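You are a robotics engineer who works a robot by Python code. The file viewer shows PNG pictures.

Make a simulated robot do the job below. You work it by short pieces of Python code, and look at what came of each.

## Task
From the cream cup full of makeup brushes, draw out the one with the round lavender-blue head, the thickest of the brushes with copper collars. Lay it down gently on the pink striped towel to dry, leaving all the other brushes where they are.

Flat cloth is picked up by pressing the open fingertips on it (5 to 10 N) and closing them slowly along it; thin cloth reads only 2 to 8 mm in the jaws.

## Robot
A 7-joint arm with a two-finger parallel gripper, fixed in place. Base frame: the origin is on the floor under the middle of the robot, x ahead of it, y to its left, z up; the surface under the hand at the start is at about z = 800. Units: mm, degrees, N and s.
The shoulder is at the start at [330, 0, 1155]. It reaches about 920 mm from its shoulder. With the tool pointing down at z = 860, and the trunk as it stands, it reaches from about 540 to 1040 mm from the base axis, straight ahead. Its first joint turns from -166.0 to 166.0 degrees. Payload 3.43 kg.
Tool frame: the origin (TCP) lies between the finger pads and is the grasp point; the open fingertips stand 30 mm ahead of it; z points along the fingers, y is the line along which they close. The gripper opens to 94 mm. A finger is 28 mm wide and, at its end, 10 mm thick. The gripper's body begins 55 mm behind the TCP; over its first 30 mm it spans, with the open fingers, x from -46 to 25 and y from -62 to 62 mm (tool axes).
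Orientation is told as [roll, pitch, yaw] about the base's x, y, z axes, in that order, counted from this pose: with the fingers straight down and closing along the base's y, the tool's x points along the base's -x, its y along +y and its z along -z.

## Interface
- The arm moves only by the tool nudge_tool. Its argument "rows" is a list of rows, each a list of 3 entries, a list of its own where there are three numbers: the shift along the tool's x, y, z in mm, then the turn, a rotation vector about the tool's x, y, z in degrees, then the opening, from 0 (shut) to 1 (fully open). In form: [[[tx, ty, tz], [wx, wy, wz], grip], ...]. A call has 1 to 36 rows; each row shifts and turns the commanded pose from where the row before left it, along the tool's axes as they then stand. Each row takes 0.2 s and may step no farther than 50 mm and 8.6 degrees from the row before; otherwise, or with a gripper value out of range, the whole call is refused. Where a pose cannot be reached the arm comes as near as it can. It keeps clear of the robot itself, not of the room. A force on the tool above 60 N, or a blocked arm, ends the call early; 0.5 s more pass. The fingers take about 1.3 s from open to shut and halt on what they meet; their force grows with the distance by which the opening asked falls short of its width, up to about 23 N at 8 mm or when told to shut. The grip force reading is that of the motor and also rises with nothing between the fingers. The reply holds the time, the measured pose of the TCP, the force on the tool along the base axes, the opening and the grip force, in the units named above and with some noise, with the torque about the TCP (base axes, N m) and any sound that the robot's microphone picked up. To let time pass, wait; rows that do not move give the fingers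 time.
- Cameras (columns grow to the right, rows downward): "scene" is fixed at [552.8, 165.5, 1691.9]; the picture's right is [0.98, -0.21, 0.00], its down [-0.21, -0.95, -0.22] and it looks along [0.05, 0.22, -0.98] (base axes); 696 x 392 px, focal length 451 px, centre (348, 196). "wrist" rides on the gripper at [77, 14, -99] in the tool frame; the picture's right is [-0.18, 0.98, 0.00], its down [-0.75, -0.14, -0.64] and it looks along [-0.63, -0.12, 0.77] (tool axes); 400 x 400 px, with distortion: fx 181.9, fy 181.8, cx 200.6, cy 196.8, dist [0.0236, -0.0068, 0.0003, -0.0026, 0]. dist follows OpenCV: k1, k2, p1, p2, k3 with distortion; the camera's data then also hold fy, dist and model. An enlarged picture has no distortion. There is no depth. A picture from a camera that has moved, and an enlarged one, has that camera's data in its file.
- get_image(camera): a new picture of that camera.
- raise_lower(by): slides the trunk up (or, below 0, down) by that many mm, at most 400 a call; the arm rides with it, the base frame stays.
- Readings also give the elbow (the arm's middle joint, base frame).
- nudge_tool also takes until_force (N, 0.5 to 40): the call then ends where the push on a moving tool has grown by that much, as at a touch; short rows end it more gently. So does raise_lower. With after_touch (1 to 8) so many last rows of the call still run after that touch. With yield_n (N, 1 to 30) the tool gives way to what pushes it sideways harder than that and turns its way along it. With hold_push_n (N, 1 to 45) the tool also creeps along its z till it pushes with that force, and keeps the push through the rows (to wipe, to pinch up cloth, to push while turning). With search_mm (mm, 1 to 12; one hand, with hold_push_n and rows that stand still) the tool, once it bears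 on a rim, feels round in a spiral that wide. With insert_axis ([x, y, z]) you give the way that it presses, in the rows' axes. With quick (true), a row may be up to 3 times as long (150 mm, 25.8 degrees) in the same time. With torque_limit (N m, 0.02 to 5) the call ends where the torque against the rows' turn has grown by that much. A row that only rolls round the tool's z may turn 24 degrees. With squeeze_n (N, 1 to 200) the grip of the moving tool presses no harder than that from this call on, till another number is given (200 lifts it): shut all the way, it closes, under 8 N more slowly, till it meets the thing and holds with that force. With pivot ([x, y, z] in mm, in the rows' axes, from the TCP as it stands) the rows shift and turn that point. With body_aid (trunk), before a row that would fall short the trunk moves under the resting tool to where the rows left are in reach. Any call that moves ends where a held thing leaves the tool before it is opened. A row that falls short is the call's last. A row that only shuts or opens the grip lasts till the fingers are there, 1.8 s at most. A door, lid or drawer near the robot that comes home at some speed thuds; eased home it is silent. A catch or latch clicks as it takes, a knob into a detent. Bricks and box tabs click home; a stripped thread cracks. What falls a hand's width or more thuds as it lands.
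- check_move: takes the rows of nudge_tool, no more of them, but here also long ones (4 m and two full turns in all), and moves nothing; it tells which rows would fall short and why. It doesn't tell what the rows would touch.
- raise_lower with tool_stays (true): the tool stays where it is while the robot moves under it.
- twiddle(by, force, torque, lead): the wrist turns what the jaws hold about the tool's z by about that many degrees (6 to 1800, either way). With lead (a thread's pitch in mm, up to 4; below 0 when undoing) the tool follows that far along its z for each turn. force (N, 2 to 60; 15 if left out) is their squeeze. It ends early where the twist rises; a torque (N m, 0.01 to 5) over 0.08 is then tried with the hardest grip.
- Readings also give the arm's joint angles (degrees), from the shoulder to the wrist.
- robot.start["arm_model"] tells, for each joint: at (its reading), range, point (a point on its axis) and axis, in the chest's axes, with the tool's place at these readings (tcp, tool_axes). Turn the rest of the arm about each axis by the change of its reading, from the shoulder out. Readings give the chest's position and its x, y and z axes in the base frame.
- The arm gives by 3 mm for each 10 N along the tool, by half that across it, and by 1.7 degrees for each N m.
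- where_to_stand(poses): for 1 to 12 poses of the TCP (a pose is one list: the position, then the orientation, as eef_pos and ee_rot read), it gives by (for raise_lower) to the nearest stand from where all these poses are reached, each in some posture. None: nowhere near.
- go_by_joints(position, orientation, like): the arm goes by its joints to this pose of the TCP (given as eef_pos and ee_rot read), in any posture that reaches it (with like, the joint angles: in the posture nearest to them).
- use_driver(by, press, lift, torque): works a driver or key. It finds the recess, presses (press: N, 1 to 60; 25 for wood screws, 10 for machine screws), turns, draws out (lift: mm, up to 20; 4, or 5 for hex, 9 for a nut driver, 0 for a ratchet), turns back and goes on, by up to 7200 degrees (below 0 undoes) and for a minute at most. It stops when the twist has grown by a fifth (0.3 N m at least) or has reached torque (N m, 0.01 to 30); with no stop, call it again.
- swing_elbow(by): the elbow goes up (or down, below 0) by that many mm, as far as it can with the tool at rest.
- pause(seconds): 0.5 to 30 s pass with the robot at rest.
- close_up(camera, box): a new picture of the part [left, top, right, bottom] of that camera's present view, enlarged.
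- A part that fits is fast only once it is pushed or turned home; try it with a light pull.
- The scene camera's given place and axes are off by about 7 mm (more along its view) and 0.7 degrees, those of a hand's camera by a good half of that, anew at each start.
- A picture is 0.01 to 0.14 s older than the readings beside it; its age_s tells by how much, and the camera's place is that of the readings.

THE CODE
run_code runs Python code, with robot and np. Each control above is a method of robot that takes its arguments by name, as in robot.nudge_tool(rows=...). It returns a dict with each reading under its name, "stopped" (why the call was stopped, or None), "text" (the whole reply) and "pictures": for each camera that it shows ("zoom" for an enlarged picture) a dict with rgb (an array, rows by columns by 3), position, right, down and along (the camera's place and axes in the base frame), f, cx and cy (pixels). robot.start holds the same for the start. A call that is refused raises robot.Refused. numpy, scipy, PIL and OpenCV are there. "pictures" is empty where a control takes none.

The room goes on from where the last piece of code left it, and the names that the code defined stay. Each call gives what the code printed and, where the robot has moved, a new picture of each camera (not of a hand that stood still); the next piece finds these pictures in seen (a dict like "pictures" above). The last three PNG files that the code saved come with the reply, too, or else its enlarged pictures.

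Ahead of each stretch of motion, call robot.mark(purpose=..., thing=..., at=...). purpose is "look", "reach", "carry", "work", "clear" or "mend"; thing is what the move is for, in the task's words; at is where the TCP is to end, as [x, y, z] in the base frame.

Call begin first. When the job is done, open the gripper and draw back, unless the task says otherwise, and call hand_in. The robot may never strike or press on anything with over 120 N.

Request:
begin()

```text
The code runs in /workdir/runs/start0.
time_s: 0.0
eef_pos: [482.2, 256.8, 1047.4]
ee_rot: [0.1, 0.0, 0.0]
ft_force: [-0.1, 0.1, -0.2]
ft_torque: [0.02, 0.03, -0.03]
gripper_width: 94.0
grasp_force: 0.0
joint angles: [-116.0, 80.4, 65.4, 128.6, -98.0, -115.2, -12.4]
elbow: [199.5, 345.4, 1107.9]
trunk travel left (down, up): [-350.0, 260.0]
chest position: [331.5, 0.7, 1154.3]
chest axes: [[1.0, 0.0, -0.0001], [0.0, 1.0, -0.0001], [0.0001, 0.0001, 1.0]]
at 0 s; pictures: scene, wrist
```

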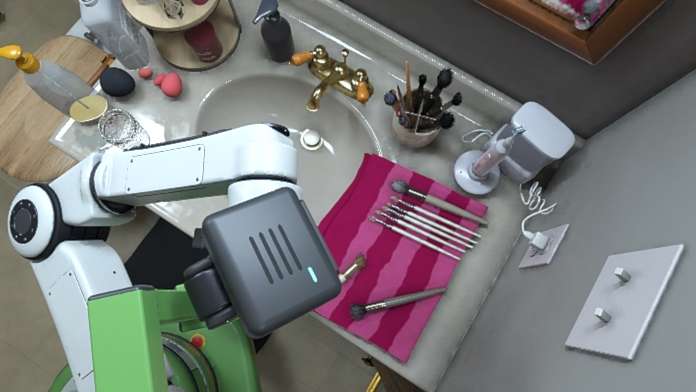

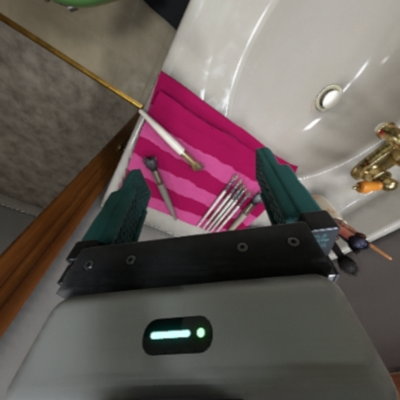

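```python
print(robot.start.keys())
for k,v in robot.start.items():
    if k!='pictures': print(k, v)
for c,p in robot.start['pictures'].items():
    print(c,{k:(v if k!='rgb' else v.shape) for k,v in p.items()})
from PIL import Image
r=robot.close_up(camera='scene', box=[370,50,480,160])
z=r['pictures']['zoom']; print({k:(v if k!='rgb' else v.shape) for k,v in z.items()})
Image.fromarray(z['rgb']).save('cup.png'); zc=z
r=robot.close_up(camera='scene', box=[290,140,510,380])
Image.fromarray(r['pictures']['zoom']['rgb']).save('towel.png'); zt=r['pictures']['zoom']
r=robot.close_up(camera='wrist', box=[300,180,400,300])
Image.fromarray(r['pictures']['zoom']['rgb']).save('w.png'); zw=r['pictures']['zoom']
```

```text
dict_keys(['stopped', 'text', 'time_s', 'eef_pos', 'ee_rot', 'ft_force', 'ft_torque', 'gripper_width', 'grasp_force', 'joint angles', 'elbow', 'trunk travel left (down, up)', 'chest position', 'chest axes', 'pictures', 'arm_model'])
stopped None
text time_s: 0.0
eef_pos: [482.2, 256.8, 1047.4]
ee_rot: [0.1, 0.0, 0.0]
ft_force: [-0.1, 0.1, -0.2]
ft_torque: [0.02, 0.03, -0.03]
gripper_width: 94.0
grasp_force: 0.0
joint angles: [-116.0, 80.4, 65.4, 128.6, -98.0, -115.2, -12.4]
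elbow: [199.5, 345.4, 1107.9]
trunk travel left (down, up): [-350.0, 260.0]
chest position: [331.5, 0.7, 1154.3]
chest axes: [[1.0, 0.0, -0.0001], [0.0, 1.0, -0.0001], [0.0001, 0.0001, 1.0]]
time_s 0.0
eef_pos [482.2, 256.8, 1047.4]
ee_rot [0.1, 0.0, 0.0]
ft_force [-0.1, 0.1, -0.2]
ft_torque [0.02, 0.03, -0.03]
gripper_width 94.0
grasp_force 0.0
joint angles [-116.0, 80.4, 65.4, 128.6, -98.0, -115.2, -12.4]
elbow [199.5, 345.4, 1107.9]
trunk travel left (down, up) [-350.0, 260.0]
chest position [331.5, 0.7, 1154.3]
chest axes [[1.0, 0.0, -0.0001], [0.0, 1.0, -0.0001], [0.0001, 0.0001, 1.0]]
arm_model {'at': [-115.97, 80.37, 65.37, 128.64, -97.99, -115.16, -12.37], 'range': [[-164.0, 164.0], [-66.0, 124.0], [-147.0, 147.0], [2.0, 147.0], [-164.0, 164.0], [-115.0, 115.0], [-172.0, 172.0]], 'point': [[-0.1, -0.2, 100.2], [-0.1, -0.2, 0.2], [-48.2, 98.5, -18.4], [-130.7, 346.0, -46.4], [-31.9, 362.4, 3.2], [152.1, 255.9, 98.3], [152.1, 255.9, 28.3]], 'axis': [[0.0001, 0.0001, -1.0], [0.899, 0.4379, 0.0001], [-0.4317, 0.8864, -0.1672], [0.4413, 0.0459, -0.8962], [0.8841, -0.1936, 0.4254], [-0.2138, -0.9769, -0.0002], [0.0003, 0.0002, -1.0]], 'slides': [False, False, False, False, False, False, False], 'tcp': [152.1, 256.0, -106.7], 'tool_axes': [[-1.0, -0.0004, -0.0003], [-0.0004, 1.0, 0.0002], [0.0003, 0.0002, -1.0]]}
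scene {'position': array([ 552.8,  165.5, 1691.9]), 'right': array([ 0.9774, -0.2112,  0.    ]), 'down': array([-0.206 , -0.9533, -0.2208]), 'along': array([ 0.0466,  0.2159, -0.9753]), 'f': 450.6, 'cx': 348.0, 'cy': 196.0, 'age_s': 0.05, 'rgb': (392, 696, 3)}
wrist {'position': array([ 405.5,  271.2, 1146.5]), 'right': array([1.826e-01, 9.832e-01, 2.000e-04]), 'down': array([ 0.7535, -0.14  ,  0.6423]), 'along': array([ 0.6316, -0.1171, -0.7664]), 'f': 181.9, 'cx': 200.6, 'cy': 196.8, 'fy': 181.8, 'dist': array([ 0.0236, -0.0068,  0.0003, -0.0026,  0.    ]), 'model': 'radial', 'age_s': 0.049, 'rgb': (400, 400, 3)}
{'position': array([ 552.8,  165.5, 1691.9]), 'right': array([ 0.9774, -0.2112,  0.    ]), 'down': array([-0.206 , -0.9533, -0.2208]), 'along': array([ 0.0466,  0.2159, -0.9753]), 'f': 1605.9, 'cx': 73.6, 'cy': 520.3, 'age_s': 0.05, 'rgb': (392, 696, 3)}
at 0 s; pictures: cup.png, towel.png, w.png
```

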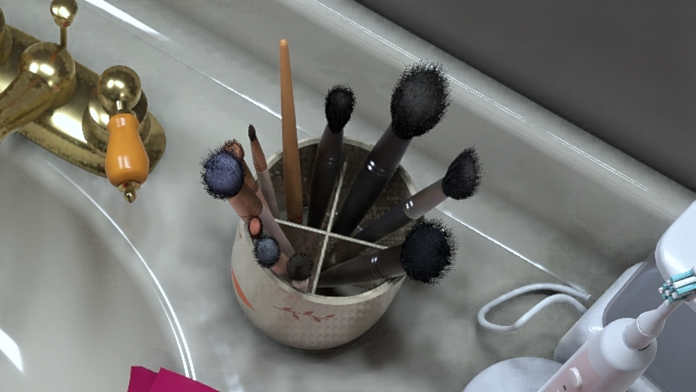

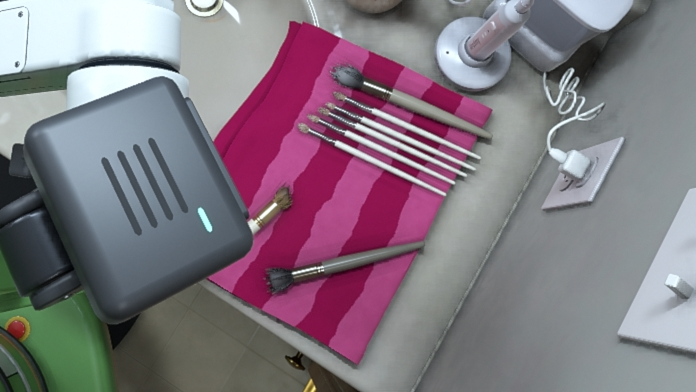

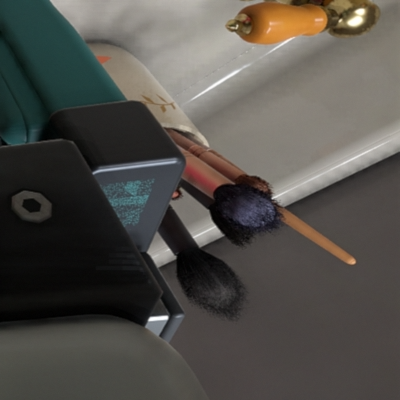

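```python
import cv2
def save(z,name,scale=1):
    im=Image.fromarray(z['rgb'])
    if scale!=1: im=im.resize((int(im.width*scale),int(im.height*scale)),Image.LANCZOS)
    im.save(name)
def ray(p,u,v):
    if 'dist' in p and p.get('dist') is not None and np.any(p['dist']):
        K=np.array([[p['f'],0,p['cx']],[0,p['fy'],p['cy']],[0,0,1]])
        x,y=cv2.undistortPoints(np.array([[[u,v]]],float),K,np.array(p['dist']))[0,0]
    else:
        x=(u-p['cx'])/p['f']; y=(v-p['cy'])/p.get('fy',p['f'])
    d=np.array(p['along'])+x*np.array(p['right'])+y*np.array(p['down'])
    return np.array(p['position'],float), d/np.linalg.norm(d)
def onz(p,u,v,z):
    o,d=ray(p,u,v); return o+d*(z-o[2])/d[2]
def proj(p,P):
    d=np.array(P,float)-np.array(p['position'])
    x=d@p['right']/(d@p['along']); y=d@p['down']/(d@p['along'])
    if 'dist' in p and p.get('dist') is not None and np.any(p['dist']):
        k1,k2,p1,p2,k3=p['dist']; r2=x*x+y*y; s=1+k1*r2+k2*r2*r2+k3*r2**3
        x,y=x*s+2*p1*x*y+p2*(r2+2*x*x), y*s+p1*(r2+2*y*y)+2*p2*x*y
    return np.array([p['cx']+p['f']*x,p['cy']+p.get('fy',p['f'])*y])
def tri(*obs):
    A=np.zeros((3,3));b=np.zeros(3); R=[]
    for p,u,v in obs:
        o,d=ray(p,u,v); M=np.eye(3)-np.outer(d,d); A+=M;b+=M@o; R.append((o,M))
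    X=np.linalg.solve(A,b)
    return X.round(1),[round(float(np.linalg.norm(M@(X-o))),1) for o,M in R]
S0=robot.start['pictures']['scene'];W0=robot.start['pictures']['wrist']
print({k:(v if k!='rgb' else v.shape) for k,v in zw.items()})
print('head',tri((zc,222,173),(zw,246,211)))
print('orange tip',tri((zc,284,41),(zw,353,262)))
print('big black',tri((zc,418,100),(zw,212,286)))
print('faucet handle end',tri((zc,130,196),(zw,231,26)))
print('drain',tri((S0,311,139),(W0,329,98)))
print('towel corner',tri((S0,366,153),(W0,298,167)))
print('gray brush head',tri((S0,357,312),(W0,151,162)))
print('gray brush end',tri((S0,447,290),(W0,175,219)))
print('white brush head',tri((S0,361,261),(W0,198,167)))
r=robot.close_up(camera='scene', box=[378,75,438,135]); z1=r['pictures']['zoom']; save(z1,'a.png',2)
r=robot.close_up(camera='wrist', box=[325,205,385,265]); z2=r['pictures']['zoom']; save(z2,'b.png',2)
save(S0,'c.png',2)
```

```text
{'position': array([ 405.5,  271.2, 1146.5]), 'right': array([1.826e-01, 9.832e-01, 2.000e-04]), 'down': array([ 0.7535, -0.14  ,  0.6423]), 'along': array([ 0.6316, -0.1171, -0.7664]), 'f': 611.0, 'cx': -279.5, 'cy': 56.4, 'age_s': 0.049, 'rgb': (400, 400, 3)}
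head (array([695. , 478. , 968.1]), [1.6, 1.6])
orange tip (array([739.1, 537.1, 975.7]), [0.7, 0.7])
big black (array([803.9, 504.9, 949.6]), [0.5, 0.5])
faucet handle end (array([661.3, 517. , 872.7]), [1.6, 1.6])
drain (array([546.2, 533.1, 701. ]), [2.7, 2.7])
towel corner (array([652.2, 446.8, 791.9]), [0.2, 0.2])
gray brush head (array([565.1, 138.6, 820.5]), [2.0, 2.0])
gray brush end (array([740. , 140.5, 816.5]), [0.2, 0.2])
white brush head (array([592.3, 229.5, 823.3]), [1.7, 1.7])
at 0 s; pictures: a.png, b.png, c.png
```

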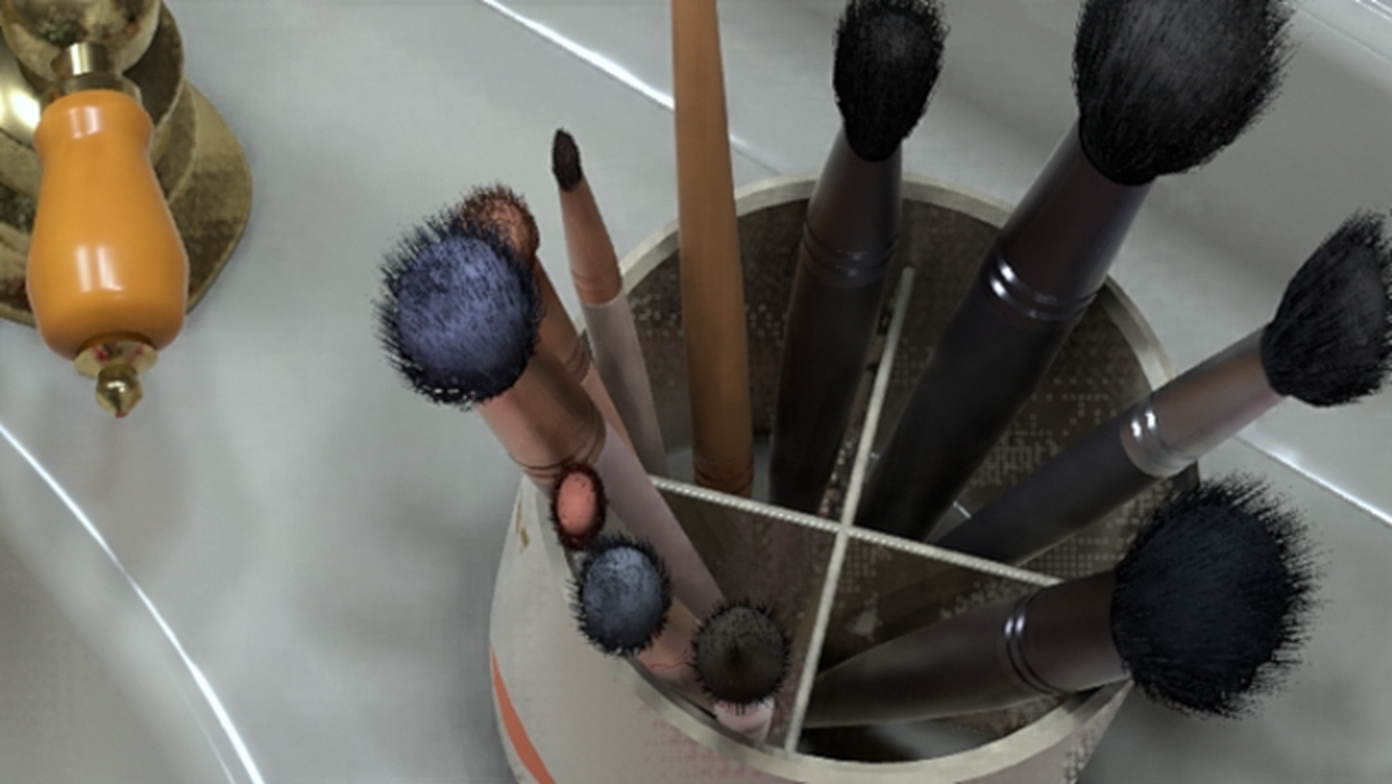

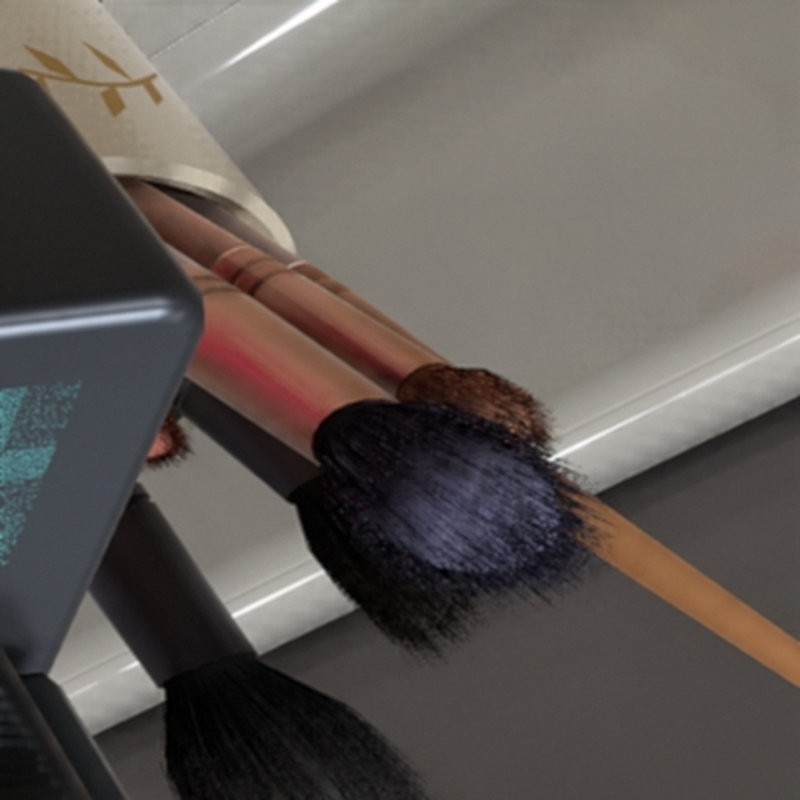

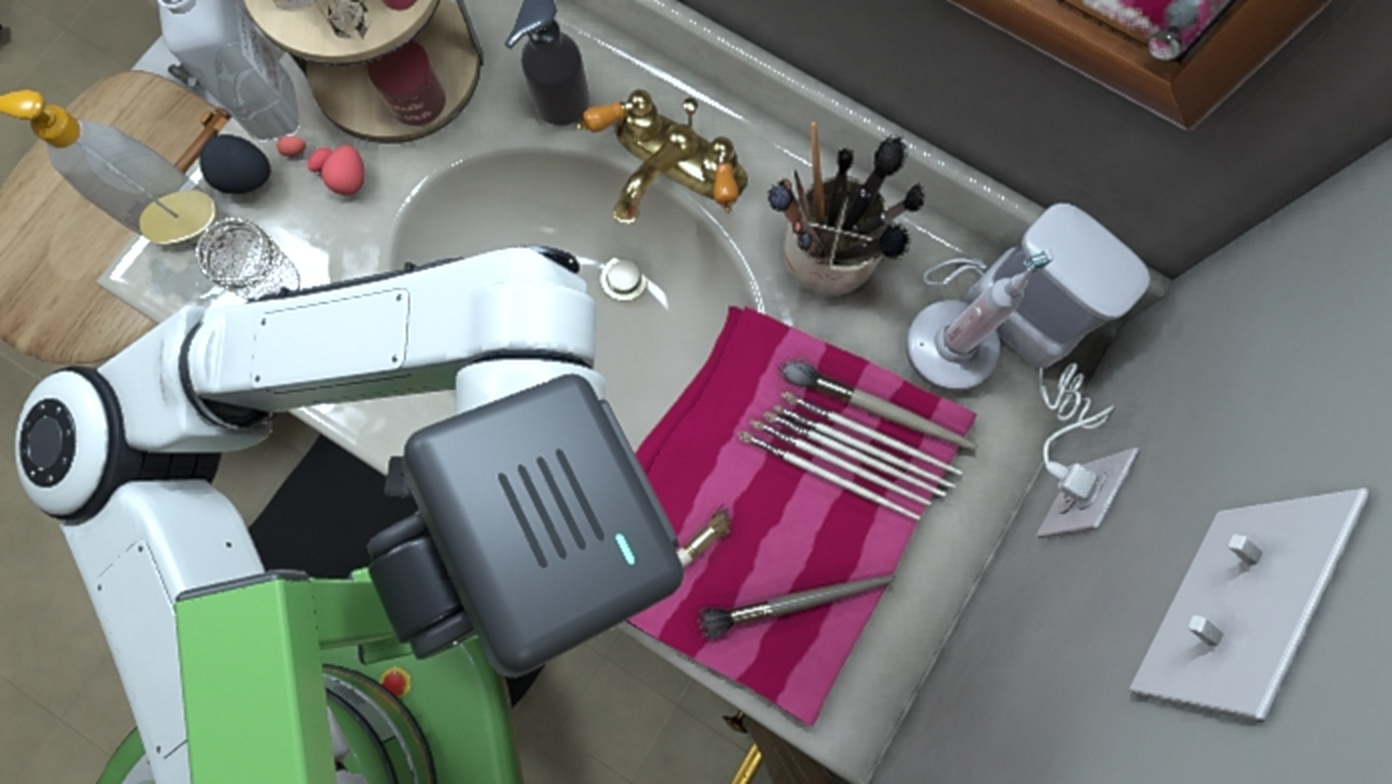

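```python
def plane(p,a,b):
    o,d1=ray(p,*a);_,d2=ray(p,*b); n=np.cross(d1,d2); return o,n/np.linalg.norm(n)
def line2(pl1,pl2):
    d=np.cross(pl1[1],pl2[1]); d/=np.linalg.norm(d)
    if d[2]<0:d=-d
    X=np.linalg.solve(np.array([pl1[1],pl2[1],[0,0,1]]),[pl1[1]@pl1[0],pl2[1]@pl2[0],930])
    return X,d
X,d=line2(plane(z1,(455/2,315/2),(700/2,605/2)),plane(z2,(470/2,500/2),(200/2,322/2)))
print(X,d,np.degrees(np.arccos(d[2])))
for s in range(-130,60,10):
    P=X+s*d; print(s,P.round(1),(proj(z1,P)*2).round(),(proj(z2,P)*2).round())
print('rust head',tri((z1,495/2,225/2),(z2,480/2,412/2)))
print('rust ring',tri((z1,565/2,365/2),(z2,245/2,272/2)))
print('pink head',tri((z1,578/2,505/2),(z2,150/2,430/2)))
print('small black',tri((z1,888/2,65/2),(z2,385/2,560/2)))
for z in (890,900,910):
    print(z,[onz(z1,u/2,v/2,z).round() for u,v in [(845,530),(520,480),(790,765),(1195,470),(870,175),(620,270)]])
print('counter pts')
for n,(u,v) in dict(towelA=(730,307),towelB=(975,413),towelC=(812,725),towelD=(630,622),cornerback=(1170,280),cornerfront=(865,783),back1=(700,0),front1=(300,415),
   gray_h=(712,622),gray_e=(893,580),w_h=(745,437),w_e=(920,518),gold_h=(722,520),cupbase=(835,270),tb=(953,345)).items():
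    print(n,onz(S0,u/2,v/2,810).round())
print('gold brush', onz(W0,140,112,818),onz(W0,202,170,818))
for u,v in [(265,148),(137,170)]:
    pass
```

```text
[709.92187824 477.06724592 930.        ] [-0.38775624  0.04465475  0.92067967] 22.97435198130939
-130 [760.3 471.3 810.3] [782. 702.] [-264.   16.]
-120 [756.5 471.7 819.5] [766. 683.] [-236.   35.]
-110 [752.6 472.2 828.7] [750. 664.] [-207.   54.]
-100 [748.7 472.6 837.9] [733. 644.] [-176.   74.]
-90 [744.8 473.  847.1] [716. 624.] [-144.   96.]
-80 [740.9 473.5 856.3] [698. 603.] [-110.  118.]
-70 [737.1 473.9 865.6] [680. 582.] [-75. 141.]
-60 [733.2 474.4 874.8] [662. 560.] [-38. 165.]
-50 [729.3 474.8 884. ] [643. 538.] [  1. 191.]
-40 [725.4 475.3 893.2] [624. 515.] [ 42. 218.]
-30 [721.6 475.7 902.4] [605. 492.] [ 85. 246.]
-20 [717.7 476.2 911.6] [585. 469.] [130. 276.]
-10 [713.8 476.6 920.8] [565. 445.] [178. 308.]
0 [709.9 477.1 930. ] [544. 420.] [229. 341.]
10 [706.  477.5 939.2] [523. 395.] [282. 376.]
20 [702.2 478.  948.4] [501. 370.] [339. 414.]
30 [698.3 478.4 957.6] [479. 343.] [400. 454.]
40 [694.4 478.9 966.8] [456. 317.] [464. 496.]
50 [690.5 479.3 976. ] [433. 289.] [532. 541.]
rust head (array([706.9, 498.3, 947.2]), [1.1, 1.1])
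rust ring (array([718.5, 491.6, 912.5]), [0.3, 0.3])
pink head (array([708.6, 459. , 943.5]), [0.4, 0.4])
small black (array([770.6, 518.4, 928.9]), [1.3, 1.3])
890 [array([757., 468., 890.]), array([713., 485., 890.]), array([740., 434., 890.]), array([809., 466., 890.]), array([774., 521., 890.]), array([735., 514., 890.])]
900 [array([754., 464., 900.]), array([711., 481., 900.]), array([738., 431., 900.]), array([806., 462., 900.]), array([772., 517., 900.]), array([732., 510., 900.])]
910 [array([752., 460., 910.]), array([709., 477., 910.]), array([736., 427., 910.]), array([803., 458., 910.]), array([769., 512., 910.]), array([730., 506., 910.])]
counter pts
towelA [648. 441. 810.]
towelB [863. 281. 810.]
towelC [633.  29. 810.]
towelD [487. 155. 810.]
cornerback [1098.  373.  810.]
cornerfront [668. -30. 810.]
back1 [694. 797. 810.]
front1 [204. 421. 810.]
gray_h [563. 139. 810.]
gray_e [740. 140. 810.]
w_h [633. 306. 810.]
w_e [781. 192. 810.]
gold_h [593. 231. 810.]
cupbase [763. 457. 810.]
tb [860. 353. 810.]
gold brush [474.30724907 154.96720051 818.        ] [604.6392053  237.30320665 818.        ]
at 0 s; pictures: none, as the robot has not moved
```

```python
from scipy.spatial.transform import Rotation as Rot, Slerp
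from scipy.optimize import least_squares
R0=np.diag([-1.,1,-1])
def R_of(rpy): return Rot.from_euler('xyz',rpy,degrees=True).as_matrix()@R0
def rpy_of(R): return Rot.from_matrix(R@R0.T).as_euler('xyz',degrees=True)
def unit(v): v=np.array(v,float); return v/np.linalg.norm(v)
AM=robot.start['arm_model']; CH=np.array(robot.start['chest position'])
def fk(q,ch=CH):
    R=np.eye(3);t=np.zeros(3);pts=[]
    for i in range(7):
        p=np.array(AM['point'][i]);a=unit(AM['axis'][i])
        pts.append(R@p+t+ch)
        Ri=Rot.from_rotvec(a*np.radians(q[i]-AM['at'][i])).as_matrix()
        t=R@(p-Ri@p)+t; R=R@Ri
    return R@np.array(AM['tcp'])+t+ch, R@np.array(AM['tool_axes']).T, pts
LO,HI=np.array(AM['range']).T
def ik(P,R,q0,ch=CH,w=0.02):
    q0=np.clip(q0,LO+.01,HI-.01)
    def f(q):
        p,r,_=fk(q,ch); return np.r_[p-P,200*Rot.from_matrix(r@R.T).as_rotvec(),w*(q-q0)]
    s=least_squares(f,q0,bounds=(LO,HI)); return s.x,np.linalg.norm(s.fun[:6])
def rows_to(P,R,way,grip):
    rows=[]
    for i,(p,r) in enumerate(way):
        g=grip[i] if np.ndim(grip) else grip
        rows.append([(R.T@(p-P)).tolist(),Rot.from_matrix(R.T@r).as_rotvec(degrees=True).tolist(),float(g)]); P,R=p,r
    return rows
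def ease(n): 
    t=np.arange(1,n+1)/n; return 0.5*(t*t*(3-2*t))+0.5*t
def seg(P,R,P1,R1,n,bow=(0,0,0)):
    sl=Slerp([0,1],Rot.from_matrix([R,R1]))
    return [(P+(P1-P)*t+4*t*(1-t)*np.array(bow,float),sl(min(t,1)).as_matrix()) for t in ease(n)]
def frame(d,lhint,th):
    l=unit(lhint-d*(d@lhint)); th=np.radians(th)
    z=np.sin(th)*l-np.cos(th)*d; x=-np.cos(th)*l-np.sin(th)*d
    return np.c_[x,np.cross(z,x),z]
Rg=frame(d,np.array([0,1.,0]),48); G=X+12*d-22*Rg[:,2]
Pp=G-85*Rg[:,2]
print(G,Pp,rpy_of(Rg))
P0=np.array(robot.start['eef_pos']);Rs=R_of(robot.start['ee_rot'])
q=np.array(robot.start['joint angles'])
way=seg(P0,Rs,Pp,Rg,18)
def trace(way,q,every=3):
    for i,(p,r) in enumerate(way):
        q,e=ik(p,r,q)
        if i%every==every-1 or i==len(way)-1: print(p.round(),q.round(),round(e,1),'elbow',fk(q)[2][3].round(),'wrist',fk(q)[2][5].round())
    return q
q1=trace(way,q)
print(robot.check_move(rows=rows_to(P0,Rs,way+[(G,Rg),(G+130*d,Rg)],0.5))['text'])
q2=trace(seg(Pp,Rg,G,Rg,3)+seg(G,Rg,G+130*d,Rg,3),q1)
h=unit([1,-0.3,0]); Rp=frame(-h,np.array([0,0,-1.]),48); Pl=np.array([625,200,822])-22*Rp[:,2]
print(rpy_of(Rp), Rot.from_matrix(Rp@Rg.T).magnitude()*57.3)
q3=trace(seg(G+130*d,Rg,Pl+[0,0,80],Rp,24)+[(Pl,Rp)],q2)
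# ortho map
def ortho(p,z,x0,x1,y0,y1,s=2):
    xs,ys=np.meshgrid(np.arange(x0,x1,1/s),np.arange(y1,y0,-1/s))
    D=np.stack([xs,ys,np.full_like(xs,z)],-1)-p['position']
    a=D@p['along'];u=p['cx']+p['f']*(D@p['right'])/a;v=p['cy']+p['f']*(D@p['down'])/a
    im=cv2.remap(p['rgb'],u.astype('f4'),v.astype('f4'),cv2.INTER_CUBIC).copy()
    for x in range(int(np.ceil(x0/50))*50,x1,50):
        cv2.line(im,(int((x-x0)*s),0),(int((x-x0)*s),im.shape[0]),(255,255,0),1);cv2.putText(im,str(x),(int((x-x0)*s)+2,12),0,0.45,(0,255,255),1)
    for y in range(int(np.ceil(y0/50))*50,y1,50):
        cv2.line(im,(0,int((y1-y)*s)),(im.shape[1],int((y1-y)*s)),(255,255,0),1);cv2.putText(im,str(y),(2,int((y1-y)*s)-2),0,0.45,(0,255,255),1)
    return im
Image.fromarray(ortho(zt,815,440,920,0,480)).save('o.png')
```

```text
[699.27732152 461.92758222 955.27419544] [ 676.12841433  401.36307061 1010.23843864] [-30.9742139  -41.04572262 111.51235872]
[ 506.  274. 1043.] [-116.   79.   65.  128.  -93. -111.  -20.] 0.0 elbow [ 199.  345. 1100.] wrist [ 484.  264. 1246.]
[ 540.  300. 1036.] [-115.   77.   64.  127.  -83. -106.  -33.] 0.0 elbow [ 206.  345. 1086.] wrist [ 491.  268. 1233.]
[ 579.  329. 1029.] [-113.   74.   65.  127.  -70. -102.  -51.] 0.0 elbow [ 224.  347. 1068.] wrist [ 510.  265. 1211.]
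[ 619.  359. 1021.] [-108.   71.   66.  127.  -54. -102.  -69.] 0.0 elbow [ 255.  350. 1050.] wrist [ 544.  259. 1184.]
[ 653.  384. 1015.] [-102.   69.   67.  125.  -39. -104.  -85.] 0.0 elbow [ 292.  352. 1036.] wrist [ 586.  255. 1160.]
[ 676.  401. 1010.] [ -97.   68.   67.  122.  -28. -106.  -95.] 0.0 elbow [ 322.  351. 1027.] wrist [ 620.  255. 1143.]
every row is in reach
[699. 462. 955.] [-98.  65.  71. 110. -23. -93. -91.] 0.0 elbow [ 320.  342. 1006.] wrist [ 644.  316. 1088.]
[ 649.  468. 1075.] [-101.   74.   60.  114.  -37. -102.  -86.] 0.0 elbow [ 293.  361. 1069.] wrist [ 593.  322. 1208.]
[1.27222187e-14 4.20000000e+01 1.63300756e+02] 98.91805484047885
[ 646.  446. 1062.] [-100.   71.   58.  115.  -40. -106.  -92.] 0.0 elbow [ 299.  358. 1053.] wrist [ 591.  313. 1208.]
[ 641.  414. 1043.] [ -99.   67.   55.  116.  -43. -110. -100.] 0.0 elbow [ 307.  351. 1028.] wrist [ 584.  303. 1206.]
[ 636.  377. 1021.] [ -98.   61.   52.  119.  -48. -115. -111.] 0.0 elbow [315. 336. 993.] wrist [ 573.  294. 1198.]
[630. 336. 997.] [ -99.   55.   51.  121.  -54. -115. -123.] 0.0 elbow [312. 317. 959.] wrist [ 556.  286. 1181.]
[624. 295. 972.] [-100.   46.   50.  125.  -58. -115. -133.] 0.0 elbow [310. 284. 913.] wrist [ 535.  277. 1156.]
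[619. 258. 950.] [-103.   36.   49.  128.  -60. -114. -140.] 0.0 elbow [307. 237. 868.] wrist [ 513.  267. 1126.]
[614. 226. 932.] [-106.   26.   49.  131.  -61. -113. -144.] 0.0 elbow [308. 183. 830.] wrist [ 493.  254. 1095.]
[611. 204. 918.] [-110.   17.   50.  133.  -61. -113. -145.] 0.0 elbow [314. 133. 806.] wrist [ 480.  244. 1071.]
[611. 204. 838.] [-108.   -3.   40.  130.  -45. -115. -119.] 0.0 elbow [350.  19. 783.] wrist [480. 244. 991.]
at 0 s; pictures: scene, wrist, o.png
```

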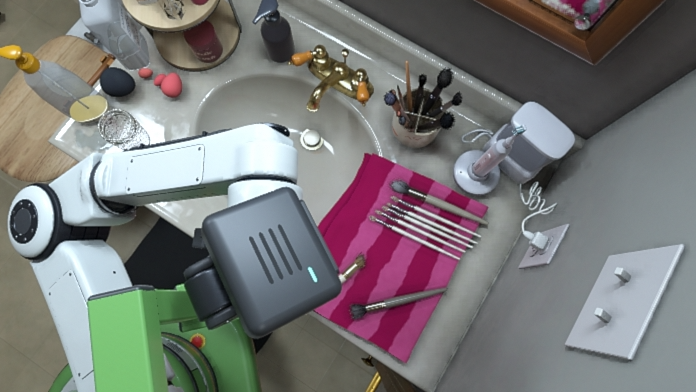

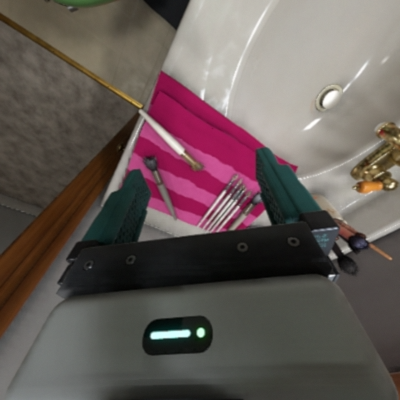

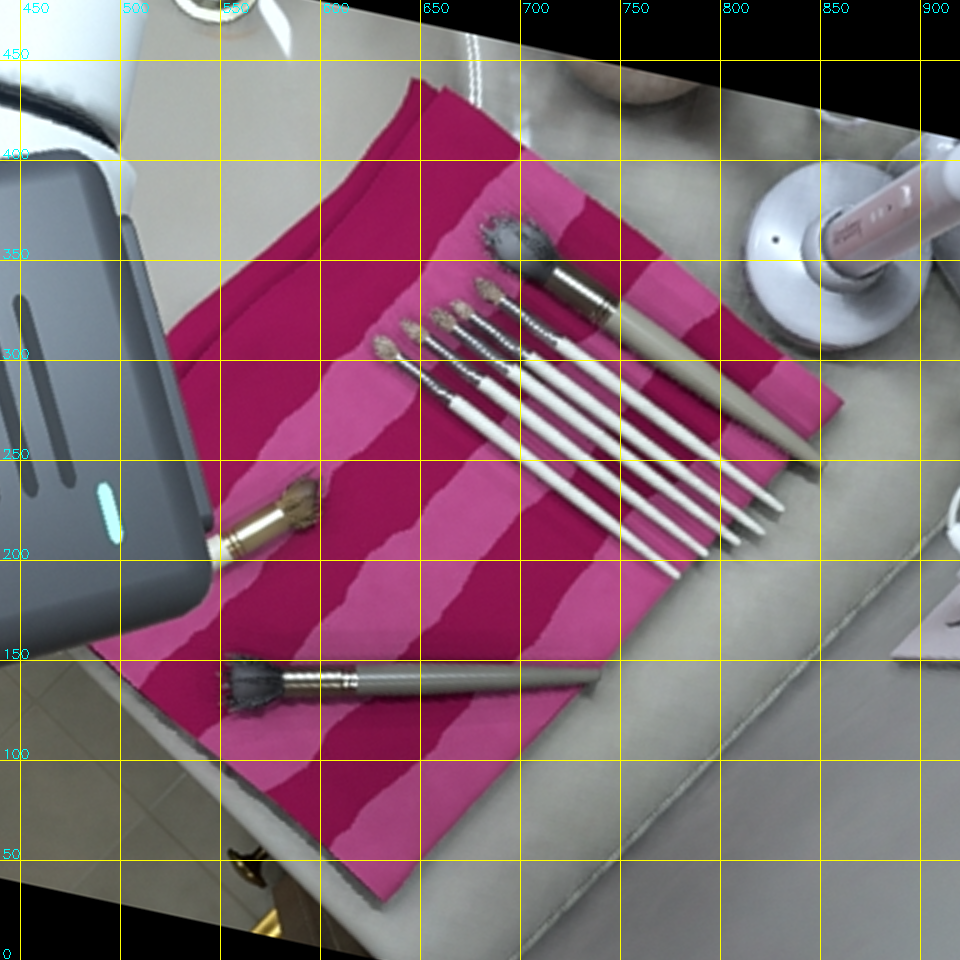

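```python
def postures(P,R,dz,n=40,seed=0):
    rng=np.random.default_rng(seed); out=[]
    ch=CH+[0,0,dz]
    for i in range(n):
        q0=np.array([-110,60,60,120,-60,-100,-110])+rng.normal(0,35,7)
        q,e=ik(P,R,q0,ch,w=0.005)
        if e<0.5: out.append((fk(q,ch)[2][3],q))
    out.sort(key=lambda a:-a[0][2]); return out
for th in (48,60):
  for hh,c in (([0.79,-0.61,0],[640,250,822]),([1,-0.1,0],[615,188,822])):
    h=unit(hh); Rp=frame(-h,np.array([0,0,-1.]),th); Pl=np.array(c)-22*Rp[:,2]
    for dz in (0,80,160,240):
        o=postures(Pl,Rp,dz,14)
        print(th,hh,dz,len(o), *(('elb',o[0][0].round(),o[0][1].round()) if o else ()))
for dz in (0,80,160,240):
    for nm,P in (('pre',Pp),('g',G),('lift',G+130*d)):
        o=postures(P,Rg,dz,10)
        print(nm,dz,len(o), *(('elb',o[0][0].round(),o[0][1].round()) if o else ()))
```

```text
48 [0.79, -0.61, 0] 0 14 elb [ 281.  361. 1237.] [-103.  106.  128.  129.   60.   13.   50.]
48 [0.79, -0.61, 0] 80 14 elb [ 307.  372. 1260.] [-98.  98. 137. 122.  65.   7.  52.]
48 [0.79, -0.61, 0] 160 14 elb [ 315.  370. 1266.] [-96.  87. 140. 112.  67.   8.  58.]
48 [0.79, -0.61, 0] 240 14 elb [ 313.  350. 1265.] [-97.  74. 138.  99.  64.  13.  69.]
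48 [1, -0.1, 0] 0 14 elb [ 392.  342. 1291.] [-84. 116. 142. 147.  10. -39.  66.]
48 [1, -0.1, 0] 80 14 elb [ 393.  366. 1280.] [-84. 102. 147. 138.  15. -41.  72.]
48 [1, -0.1, 0] 160 14 elb [ 150.  239. 1092.] [-133.   57.  128.  114.  -50.  -34. -169.]
48 [1, -0.1, 0] 240 13 elb [ 186.  255. 1164.] [-125.   56.  135.  100.  -48.  -20. -172.]
60 [0.79, -0.61, 0] 0 14 elb [ 322.  354. 1274.] [-96. 113. 135. 133.  96.  12.  11.]
60 [0.79, -0.61, 0] 80 14 elb [ 299.  372. 1247.] [-99.  96. 136. 126. 111.  20.   8.]
60 [0.79, -0.61, 0] 160 14 elb [ 304.  367. 1254.] [-98.  85. 141. 116. 117.  20.  10.]
60 [0.79, -0.61, 0] 240 14 elb [ 322.  353. 1273.] [-95.  76. 144. 104. 118.  16.  14.]
60 [1, -0.1, 0] 0 14 elb [ 458.  301. 1337.] [-71. 124. 145. 143.  -6. -30.  65.]
60 [1, -0.1, 0] 80 14 elb [ 195.  320. 1100.] [-117.   73.  138.  140.  158.   52.  -39.]
60 [1, -0.1, 0] 160 14 elb [ 194.  292. 1127.] [-119.   64.  143.  129.  163.   47.  -35.]
60 [1, -0.1, 0] 240 14 elb [ 191.  242. 1147.] [-125.   53.  146.  116.  164.   42.  -24.]
pre 0 10 elb [ 309.  373. 1151.] [ -99.   89.   83.  119.  -43.  -94. -115.]
g 0 10 elb [ 316.  371. 1112.] [ -98.   83.   87.  107.  -36.  -84. -109.]
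lift 0 10 elb [ 266.  367. 1175.] [-106.   92.   75.  112.  -49.  -88. -101.]
pre 80 10 elb [ 310.  370. 1187.] [ -99.   83.   92.  119.  -33.  -90. -118.]
g 80 10 elb [ 319.  364. 1151.] [ -98.   77.   94.  105.  -28.  -79. -113.]
lift 80 10 elb [ 264.  367. 1222.] [-106.   88.   85.  113.  -42.  -83. -107.]
pre 160 10 elb [ 313.  361. 1221.] [ -99.   76.  100.  115.  -24.  -86. -121.]
g 160 10 elb [ 326.  352. 1189.] [ -97.   71.  101.   99.  -20.  -74. -116.]
lift 160 10 elb [ 268.  365. 1266.] [-106.   83.   94.  112.  -33.  -79. -112.]
pre 240 10 elb [ 318.  346. 1256.] [ -98.   70.  107.  109.  -15.  -80. -124.]
g 240 10 elb [ 338.  333. 1226.] [ -95.   64.  105.   91.  -12.  -67. -118.]
lift 240 10 elb [ 276.  359. 1306.] [-105.   77.  102.  108.  -24.  -74. -116.]
at 0 s; pictures: none, as the robot has not moved
```

```python
def ik3(P,R,q0,q3,dz):
    ch=CH+[0,0,dz]; L=LO.copy();H=HI.copy(); L[6]=-400;H[6]=400;L[5]=-140
    def f(q):
        p,r,_=fk(q,ch); return np.r_[p-P,200*Rot.from_matrix(r@R.T).as_rotvec(),(q[2]-q3)]
    s=least_squares(f,np.clip(q0,L+.1,H-.1),bounds=(L,H)); return s.x,np.linalg.norm(s.fun[:6]),fk(s.x,ch)[2][3]
for th in (48,58):
  for hh,c in (([0.79,-0.61,0],[640,250,822]),([1,-0.1,0],[615,188,822])):
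    h=unit(hh); Rp=frame(-h,np.array([0,0,-1.]),th); Pl=np.array(c)-22*Rp[:,2]
    for dz in (0,120,240):
        q=np.array([-108,30,55,130,-55,-110,-140.])
        for q3 in (60,75,90,105,120):
            q,e,el=ik3(Pl,Rp,q,q3,dz); print(th,hh,dz,q.round(),round(e,1),el.round())
```

```text
48 [0.79, -0.61, 0] 0 [-114.   24.   60.  108.  -67. -106. -116.] 0.0 [293. 169. 824.]
48 [0.79, -0.61, 0] 0 [-121.   34.   75.  108.  -75.  -95. -120.] 0.0 [253. 205. 853.]
48 [0.79, -0.61, 0] 0 [-123.   50.   90.  107.  -86.  -78. -122.] 0.0 [210. 258. 914.]
48 [0.79, -0.61, 0] 0 [-120.   68.  105.  107. -100.  -57. -121.] 0.0 [ 191.  314. 1009.]
48 [0.79, -0.61, 0] 0 [-114.   85.  120.  109. -119.  -37. -112.] 0.0 [ 210.  350. 1106.]
48 [0.79, -0.61, 0] 120 [-120.   11.   60.   97.  -53. -103.  -94.] 0.0 [316.  93. 913.]
48 [0.79, -0.61, 0] 120 [-128.   18.   75.   96.  -59.  -96.  -98.] 0.0 [286. 118. 924.]
48 [0.79, -0.61, 0] 120 [-129.   31.   90.   95.  -71.  -83. -105.] 0.0 [240. 171. 955.]
48 [0.79, -0.61, 0] 120 [-125.   48.  105.   95.  -87.  -64. -109.] 0.0 [ 206.  244. 1021.]
48 [0.79, -0.61, 0] 120 [-117.   65.  120.   95. -105.  -43. -106.] 0.0 [ 211.  309. 1103.]
48 [0.79, -0.61, 0] 240 [-120.    8.   60.   78.  -48.  -90.  -78.] 0.0 [ 324.   77. 1030.]
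48 [0.79, -0.61, 0] 240 [-128.   13.   75.   77.  -55.  -85.  -82.] 0.0 [ 302.   97. 1035.]
48 [0.79, -0.61, 0] 240 [-129.   23.   90.   76.  -67.  -75.  -87.] 0.0 [ 268.  138. 1054.]
48 [0.79, -0.61, 0] 240 [-124.   37.  105.   75.  -84.  -61.  -91.] 0.0 [ 241.  198. 1092.]
48 [0.79, -0.61, 0] 240 [-117.   50.  120.   75. -104.  -45.  -89.] 0.0 [ 239.  259. 1142.]
48 [1, -0.1, 0] 0 [-143.  -34.   54.  141.  -18. -126.  -91.] 2.9 [500. -87. 833.]
48 [1, -0.1, 0] 0 [-143.  -29.   58.  140.  -21. -126.  -97.] 9.8 [480. -71. 820.]
48 [1, -0.1, 0] 0 [-144.  -19.   65.  137.  -28. -126. -110.] 20.8 [436. -35. 798.]
48 [1, -0.1, 0] 0 [-148.   36.  105.  135.  -57.  -78. -158.] 0.0 [170. 143. 850.]
48 [1, -0.1, 0] 0 [-112.   94.  120.  137.  -40.  -31. -223.] 0.0 [ 222.  357. 1159.]
48 [1, -0.1, 0] 120 [-145.  -44.   40.  127.  -10. -110.  -66.] 6.4 [ 541. -118.  989.]
48 [1, -0.1, 0] 120 [-145.  -43.   41.  127.  -10. -111.  -68.] 11.0 [ 537. -114.  985.]
48 [1, -0.1, 0] 120 [-145.  -42.   43.  126.   -9. -112.  -69.] 15.6 [ 533. -110.  981.]
48 [1, -0.1, 0] 120 [-145.  -41.   44.  126.   -9. -112.  -71.] 20.6 [ 528. -105.  976.]
48 [1, -0.1, 0] 120 [-145.  -39.   46.  125.   -9. -113.  -73.] 25.9 [ 522. -100.  970.]
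48 [1, -0.1, 0] 240 [-145.  -40.   34.  106.  -14.  -94.  -59.] 7.3 [ 517. -106. 1089.]
48 [1, -0.1, 0] 240 [-145.  -39.   35.  105.  -13.  -95.  -60.] 11.4 [ 515. -103. 1087.]
48 [1, -0.1, 0] 240 [-145.  -38.   36.  105.  -13.  -95.  -61.] 15.7 [ 512.  -99. 1084.]
48 [1, -0.1, 0] 240 [-145.  -37.   37.  104.  -12.  -96.  -62.] 20.3 [ 509.  -95. 1081.]
48 [1, -0.1, 0] 240 [-145.  -36.   39.  104.  -12.  -96.  -64.] 25.1 [ 505.  -91. 1078.]
58 [0.79, -0.61, 0] 0 [-109.   28.   60.  111.  -61. -109. -121.] 0.0 [300. 191. 836.]
58 [0.79, -0.61, 0] 0 [-116.   39.   75.  110.  -70.  -97. -127.] 0.0 [260. 234. 873.]
58 [0.79, -0.61, 0] 0 [-117.   56.   90.  110.  -81.  -79. -132.] 0.0 [224. 290. 946.]
58 [0.79, -0.61, 0] 0 [-114.   75.  105.  110.  -94.  -58. -133.] 0.0 [ 217.  340. 1051.]
58 [0.79, -0.61, 0] 0 [-108.   92.  120.  110. -110.  -37. -127.] 0.0 [ 246.  364. 1151.]
58 [0.79, -0.61, 0] 120 [-116.   12.   60.  102.  -44. -105.  -99.] 0.0 [319. 101. 916.]
58 [0.79, -0.61, 0] 120 [-124.   20.   75.  101.  -52.  -99. -105.] 0.0 [287. 133. 929.]
58 [0.79, -0.61, 0] 120 [-124.   35.   90.   99.  -64.  -85. -114.] 0.0 [243. 196. 969.]
58 [0.79, -0.61, 0] 120 [-119.   54.  105.   98.  -79.  -64. -121.] 0.0 [ 220.  275. 1048.]
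58 [0.79, -0.61, 0] 120 [-111.   72.  120.   98.  -95.  -43. -122.] 0.0 [ 239.  336. 1139.]
58 [0.79, -0.61, 0] 240 [-119.    6.   60.   85.  -37.  -92.  -83.] 0.0 [ 332.   68. 1028.]
58 [0.79, -0.61, 0] 240 [-127.   12.   75.   84.  -43.  -88.  -88.] 0.0 [ 309.   90. 1033.]
58 [0.79, -0.61, 0] 240 [-127.   24.   90.   82.  -56.  -78.  -96.] 0.0 [ 271.  142. 1055.]
58 [0.79, -0.61, 0] 240 [-121.   40.  105.   81.  -73.  -62. -104.] 0.0 [ 245.  216. 1103.]
58 [0.79, -0.61, 0] 240 [-112.   55.  120.   80.  -90.  -44. -108.] 0.0 [ 254.  284. 1165.]
58 [1, -0.1, 0] 0 [-129.  -12.   60.  140.  -25. -123. -120.] 0.0 [392. -22. 787.]
58 [1, -0.1, 0] 0 [-138.  -10.   70.  139.  -25. -125. -121.] 7.3 [396.  -9. 787.]
58 [1, -0.1, 0] 0 [-142.   19.   92.  136.  -46. -105. -152.] 1.2 [258. 106. 804.]
58 [1, -0.1, 0] 0 [-164.    6.  105.  137.  -38. -114. -139.] 0.0 [312.  44. 785.]
58 [1, -0.1, 0] 0 [-164.    8.  107.  138.  -39. -111. -141.] 4.7 [299.  47. 786.]
58 [1, -0.1, 0] 120 [-140.  -43.   45.  130.   -1. -108.  -73.] 5.3 [ 526. -129.  984.]
58 [1, -0.1, 0] 120 [-140.  -41.   46.  130.   -1. -109.  -75.] 10.2 [ 521. -124.  979.]
58 [1, -0.1, 0] 120 [-140.  -40.   48.  129.   -0. -110.  -77.] 15.3 [ 515. -118.  972.]
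58 [1, -0.1, 0] 120 [-140.  -37.   50.  128.   -0. -111.  -80.] 20.9 [ 507. -111.  965.]
58 [1, -0.1, 0] 120 [-140.  -35.   53.  127.   -1. -113.  -83.] 27.2 [ 497. -101.  956.]
58 [1, -0.1, 0] 240 [-140.  -40.   37.  110.   -5.  -90.  -67.] 6.7 [ 510. -121. 1090.]
58 [1, -0.1, 0] 240 [-140.  -39.   39.  110.   -5.  -91.  -68.] 11.0 [ 507. -117. 1087.]
58 [1, -0.1, 0] 240 [-140.  -38.   40.  109.   -4.  -92.  -70.] 15.6 [ 504. -113. 1084.]
58 [1, -0.1, 0] 240 [-140.  -37.   41.  109.   -4.  -93.  -71.] 20.4 [ 500. -109. 1080.]
58 [1, -0.1, 0] 240 [-140.  -35.   43.  108.   -3.  -94.  -73.] 25.7 [ 495. -103. 1076.]
at 0 s; pictures: none, as the robot has not moved
```

```python
def show(r):
    print(r['text'])
def pose(r): return np.array(r['eef_pos'],float),R_of(r['ee_rot'])
Rg=frame(d,np.array([0,1.,0]),50); G=X+14*d-22*Rg[:,2]
Pp=G-80*Rg[:,2]
way=seg(P0,Rs,Pp,Rg,19,bow=(0,-10,8))
rows=rows_to(P0,Rs,way,np.linspace(0.97,0.42,len(way)))
print(max(np.linalg.norm(r[1]) for r in rows),max(np.linalg.norm(r[0]) for r in rows))
print(robot.check_move(rows=rows)['text'])
robot.mark(purpose='reach',thing='the brush with the lavender-blue head',at=Pp.round(1).tolist())
r=robot.nudge_tool(rows=rows); show(r); print(Pp,rpy_of(Rg))
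Pc,Rc=Pp.copy(),Rg.copy()
```

```text
7.188670670427519 16.402566198239743
every row is in reach
time_s: 4.7
eef_pos: [678.8, 402.2, 1005.0]
ee_rot: [-31.9, -43.0, 112.9]
ft_force: [0.7, -0.6, -0.2]
ft_torque: [0.02, -0.01, 0.0]
gripper_width: 44.9
grasp_force: 0.0
joint angles: [-98.1, 80.8, 78.8, 120.0, -34.9, -99.6, -109.1]
elbow: [314.7, 371.6, 1104.7]
joints allow a turn about the tool's z of: [40.0, -140.0]
trunk travel left (down, up): [-350.0, 260.0]
chest position: [331.6, 0.7, 1154.7]
chest axes: [[1.0, 0.0, -0.0001], [0.0, 1.0, -0.0002], [0.0001, 0.0002, 1.0]]
[ 677.71601328  402.56158074 1006.4688795 ] [-31.91036524 -42.75215872 112.91396901]
at 5 s; pictures: scene, wrist
```

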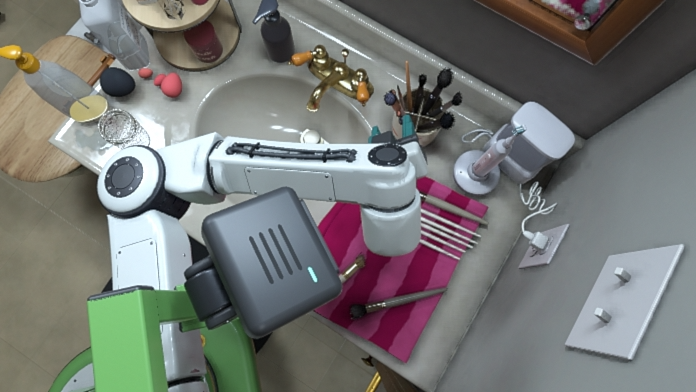

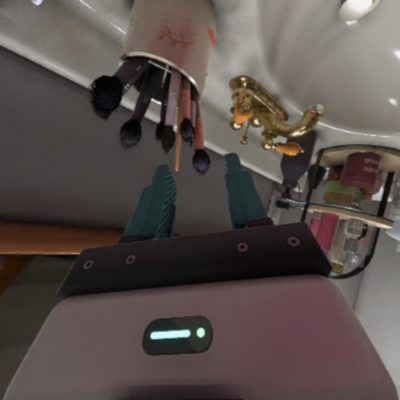

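```python
W1=seen['wrist'];S1=seen['scene']; r1=r
print({k:(v if k!='rgb' else v.shape) for k,v in W1.items()})
z3=robot.close_up(camera='wrist', box=[135,60,255,180])['pictures']['zoom']; save(z3,'a.png',2.5)
z4=robot.close_up(camera='wrist', box=[110,130,280,250])['pictures']['zoom']; save(z4,'b.png',2.5)
z5=robot.close_up(camera='scene', box=[355,80,445,160])['pictures']['zoom']; save(z5,'c.png',2)
for s in (-120,-30,-10,0,25,40,50): print(s,(proj(z3,X+s*d)*2.5).round())
for sx in (-14,0,14):
  for sy in (-1,1):
    P=np.array(r['eef_pos'])+R_of(r['ee_rot'])@[sx,sy*r['gripper_width']/2,30]
    print(sx,sy,(proj(z4,P)*2.5).round(),(proj(z5,P)*2).round())
```

```text
{'position': array([ 661.2,  277.4, 1007.7]), 'right': array([-0.9588,  0.1248, -0.2553]), 'down': array([-0.253 ,  0.0342,  0.9669]), 'along': array([ 0.1294,  0.9916, -0.0011]), 'f': 181.9, 'cx': 200.6, 'cy': 196.8, 'fy': 181.8, 'dist': array([ 0.0236, -0.0068,  0.0003, -0.0026,  0.    ]), 'model': 'radial', 'age_s': 0.052, 'rgb': (400, 400, 3)}
-120 [ 404. -342.]
-30 [498. 316.]
-10 [520. 463.]
0 [530. 536.]
25 [557. 720.]
40 [573. 830.]
50 [583. 904.]
-14 -1 [396. 484.] [730. 326.]
-14 1 [697. 438.] [481. 415.]
0 -1 [370. 406.] [760. 395.]
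0 1 [688. 355.] [512. 482.]
14 -1 [341. 318.] [789. 463.]
14 1 [678. 260.] [543. 547.]
at 5 s; pictures: a.png, b.png, c.png
```

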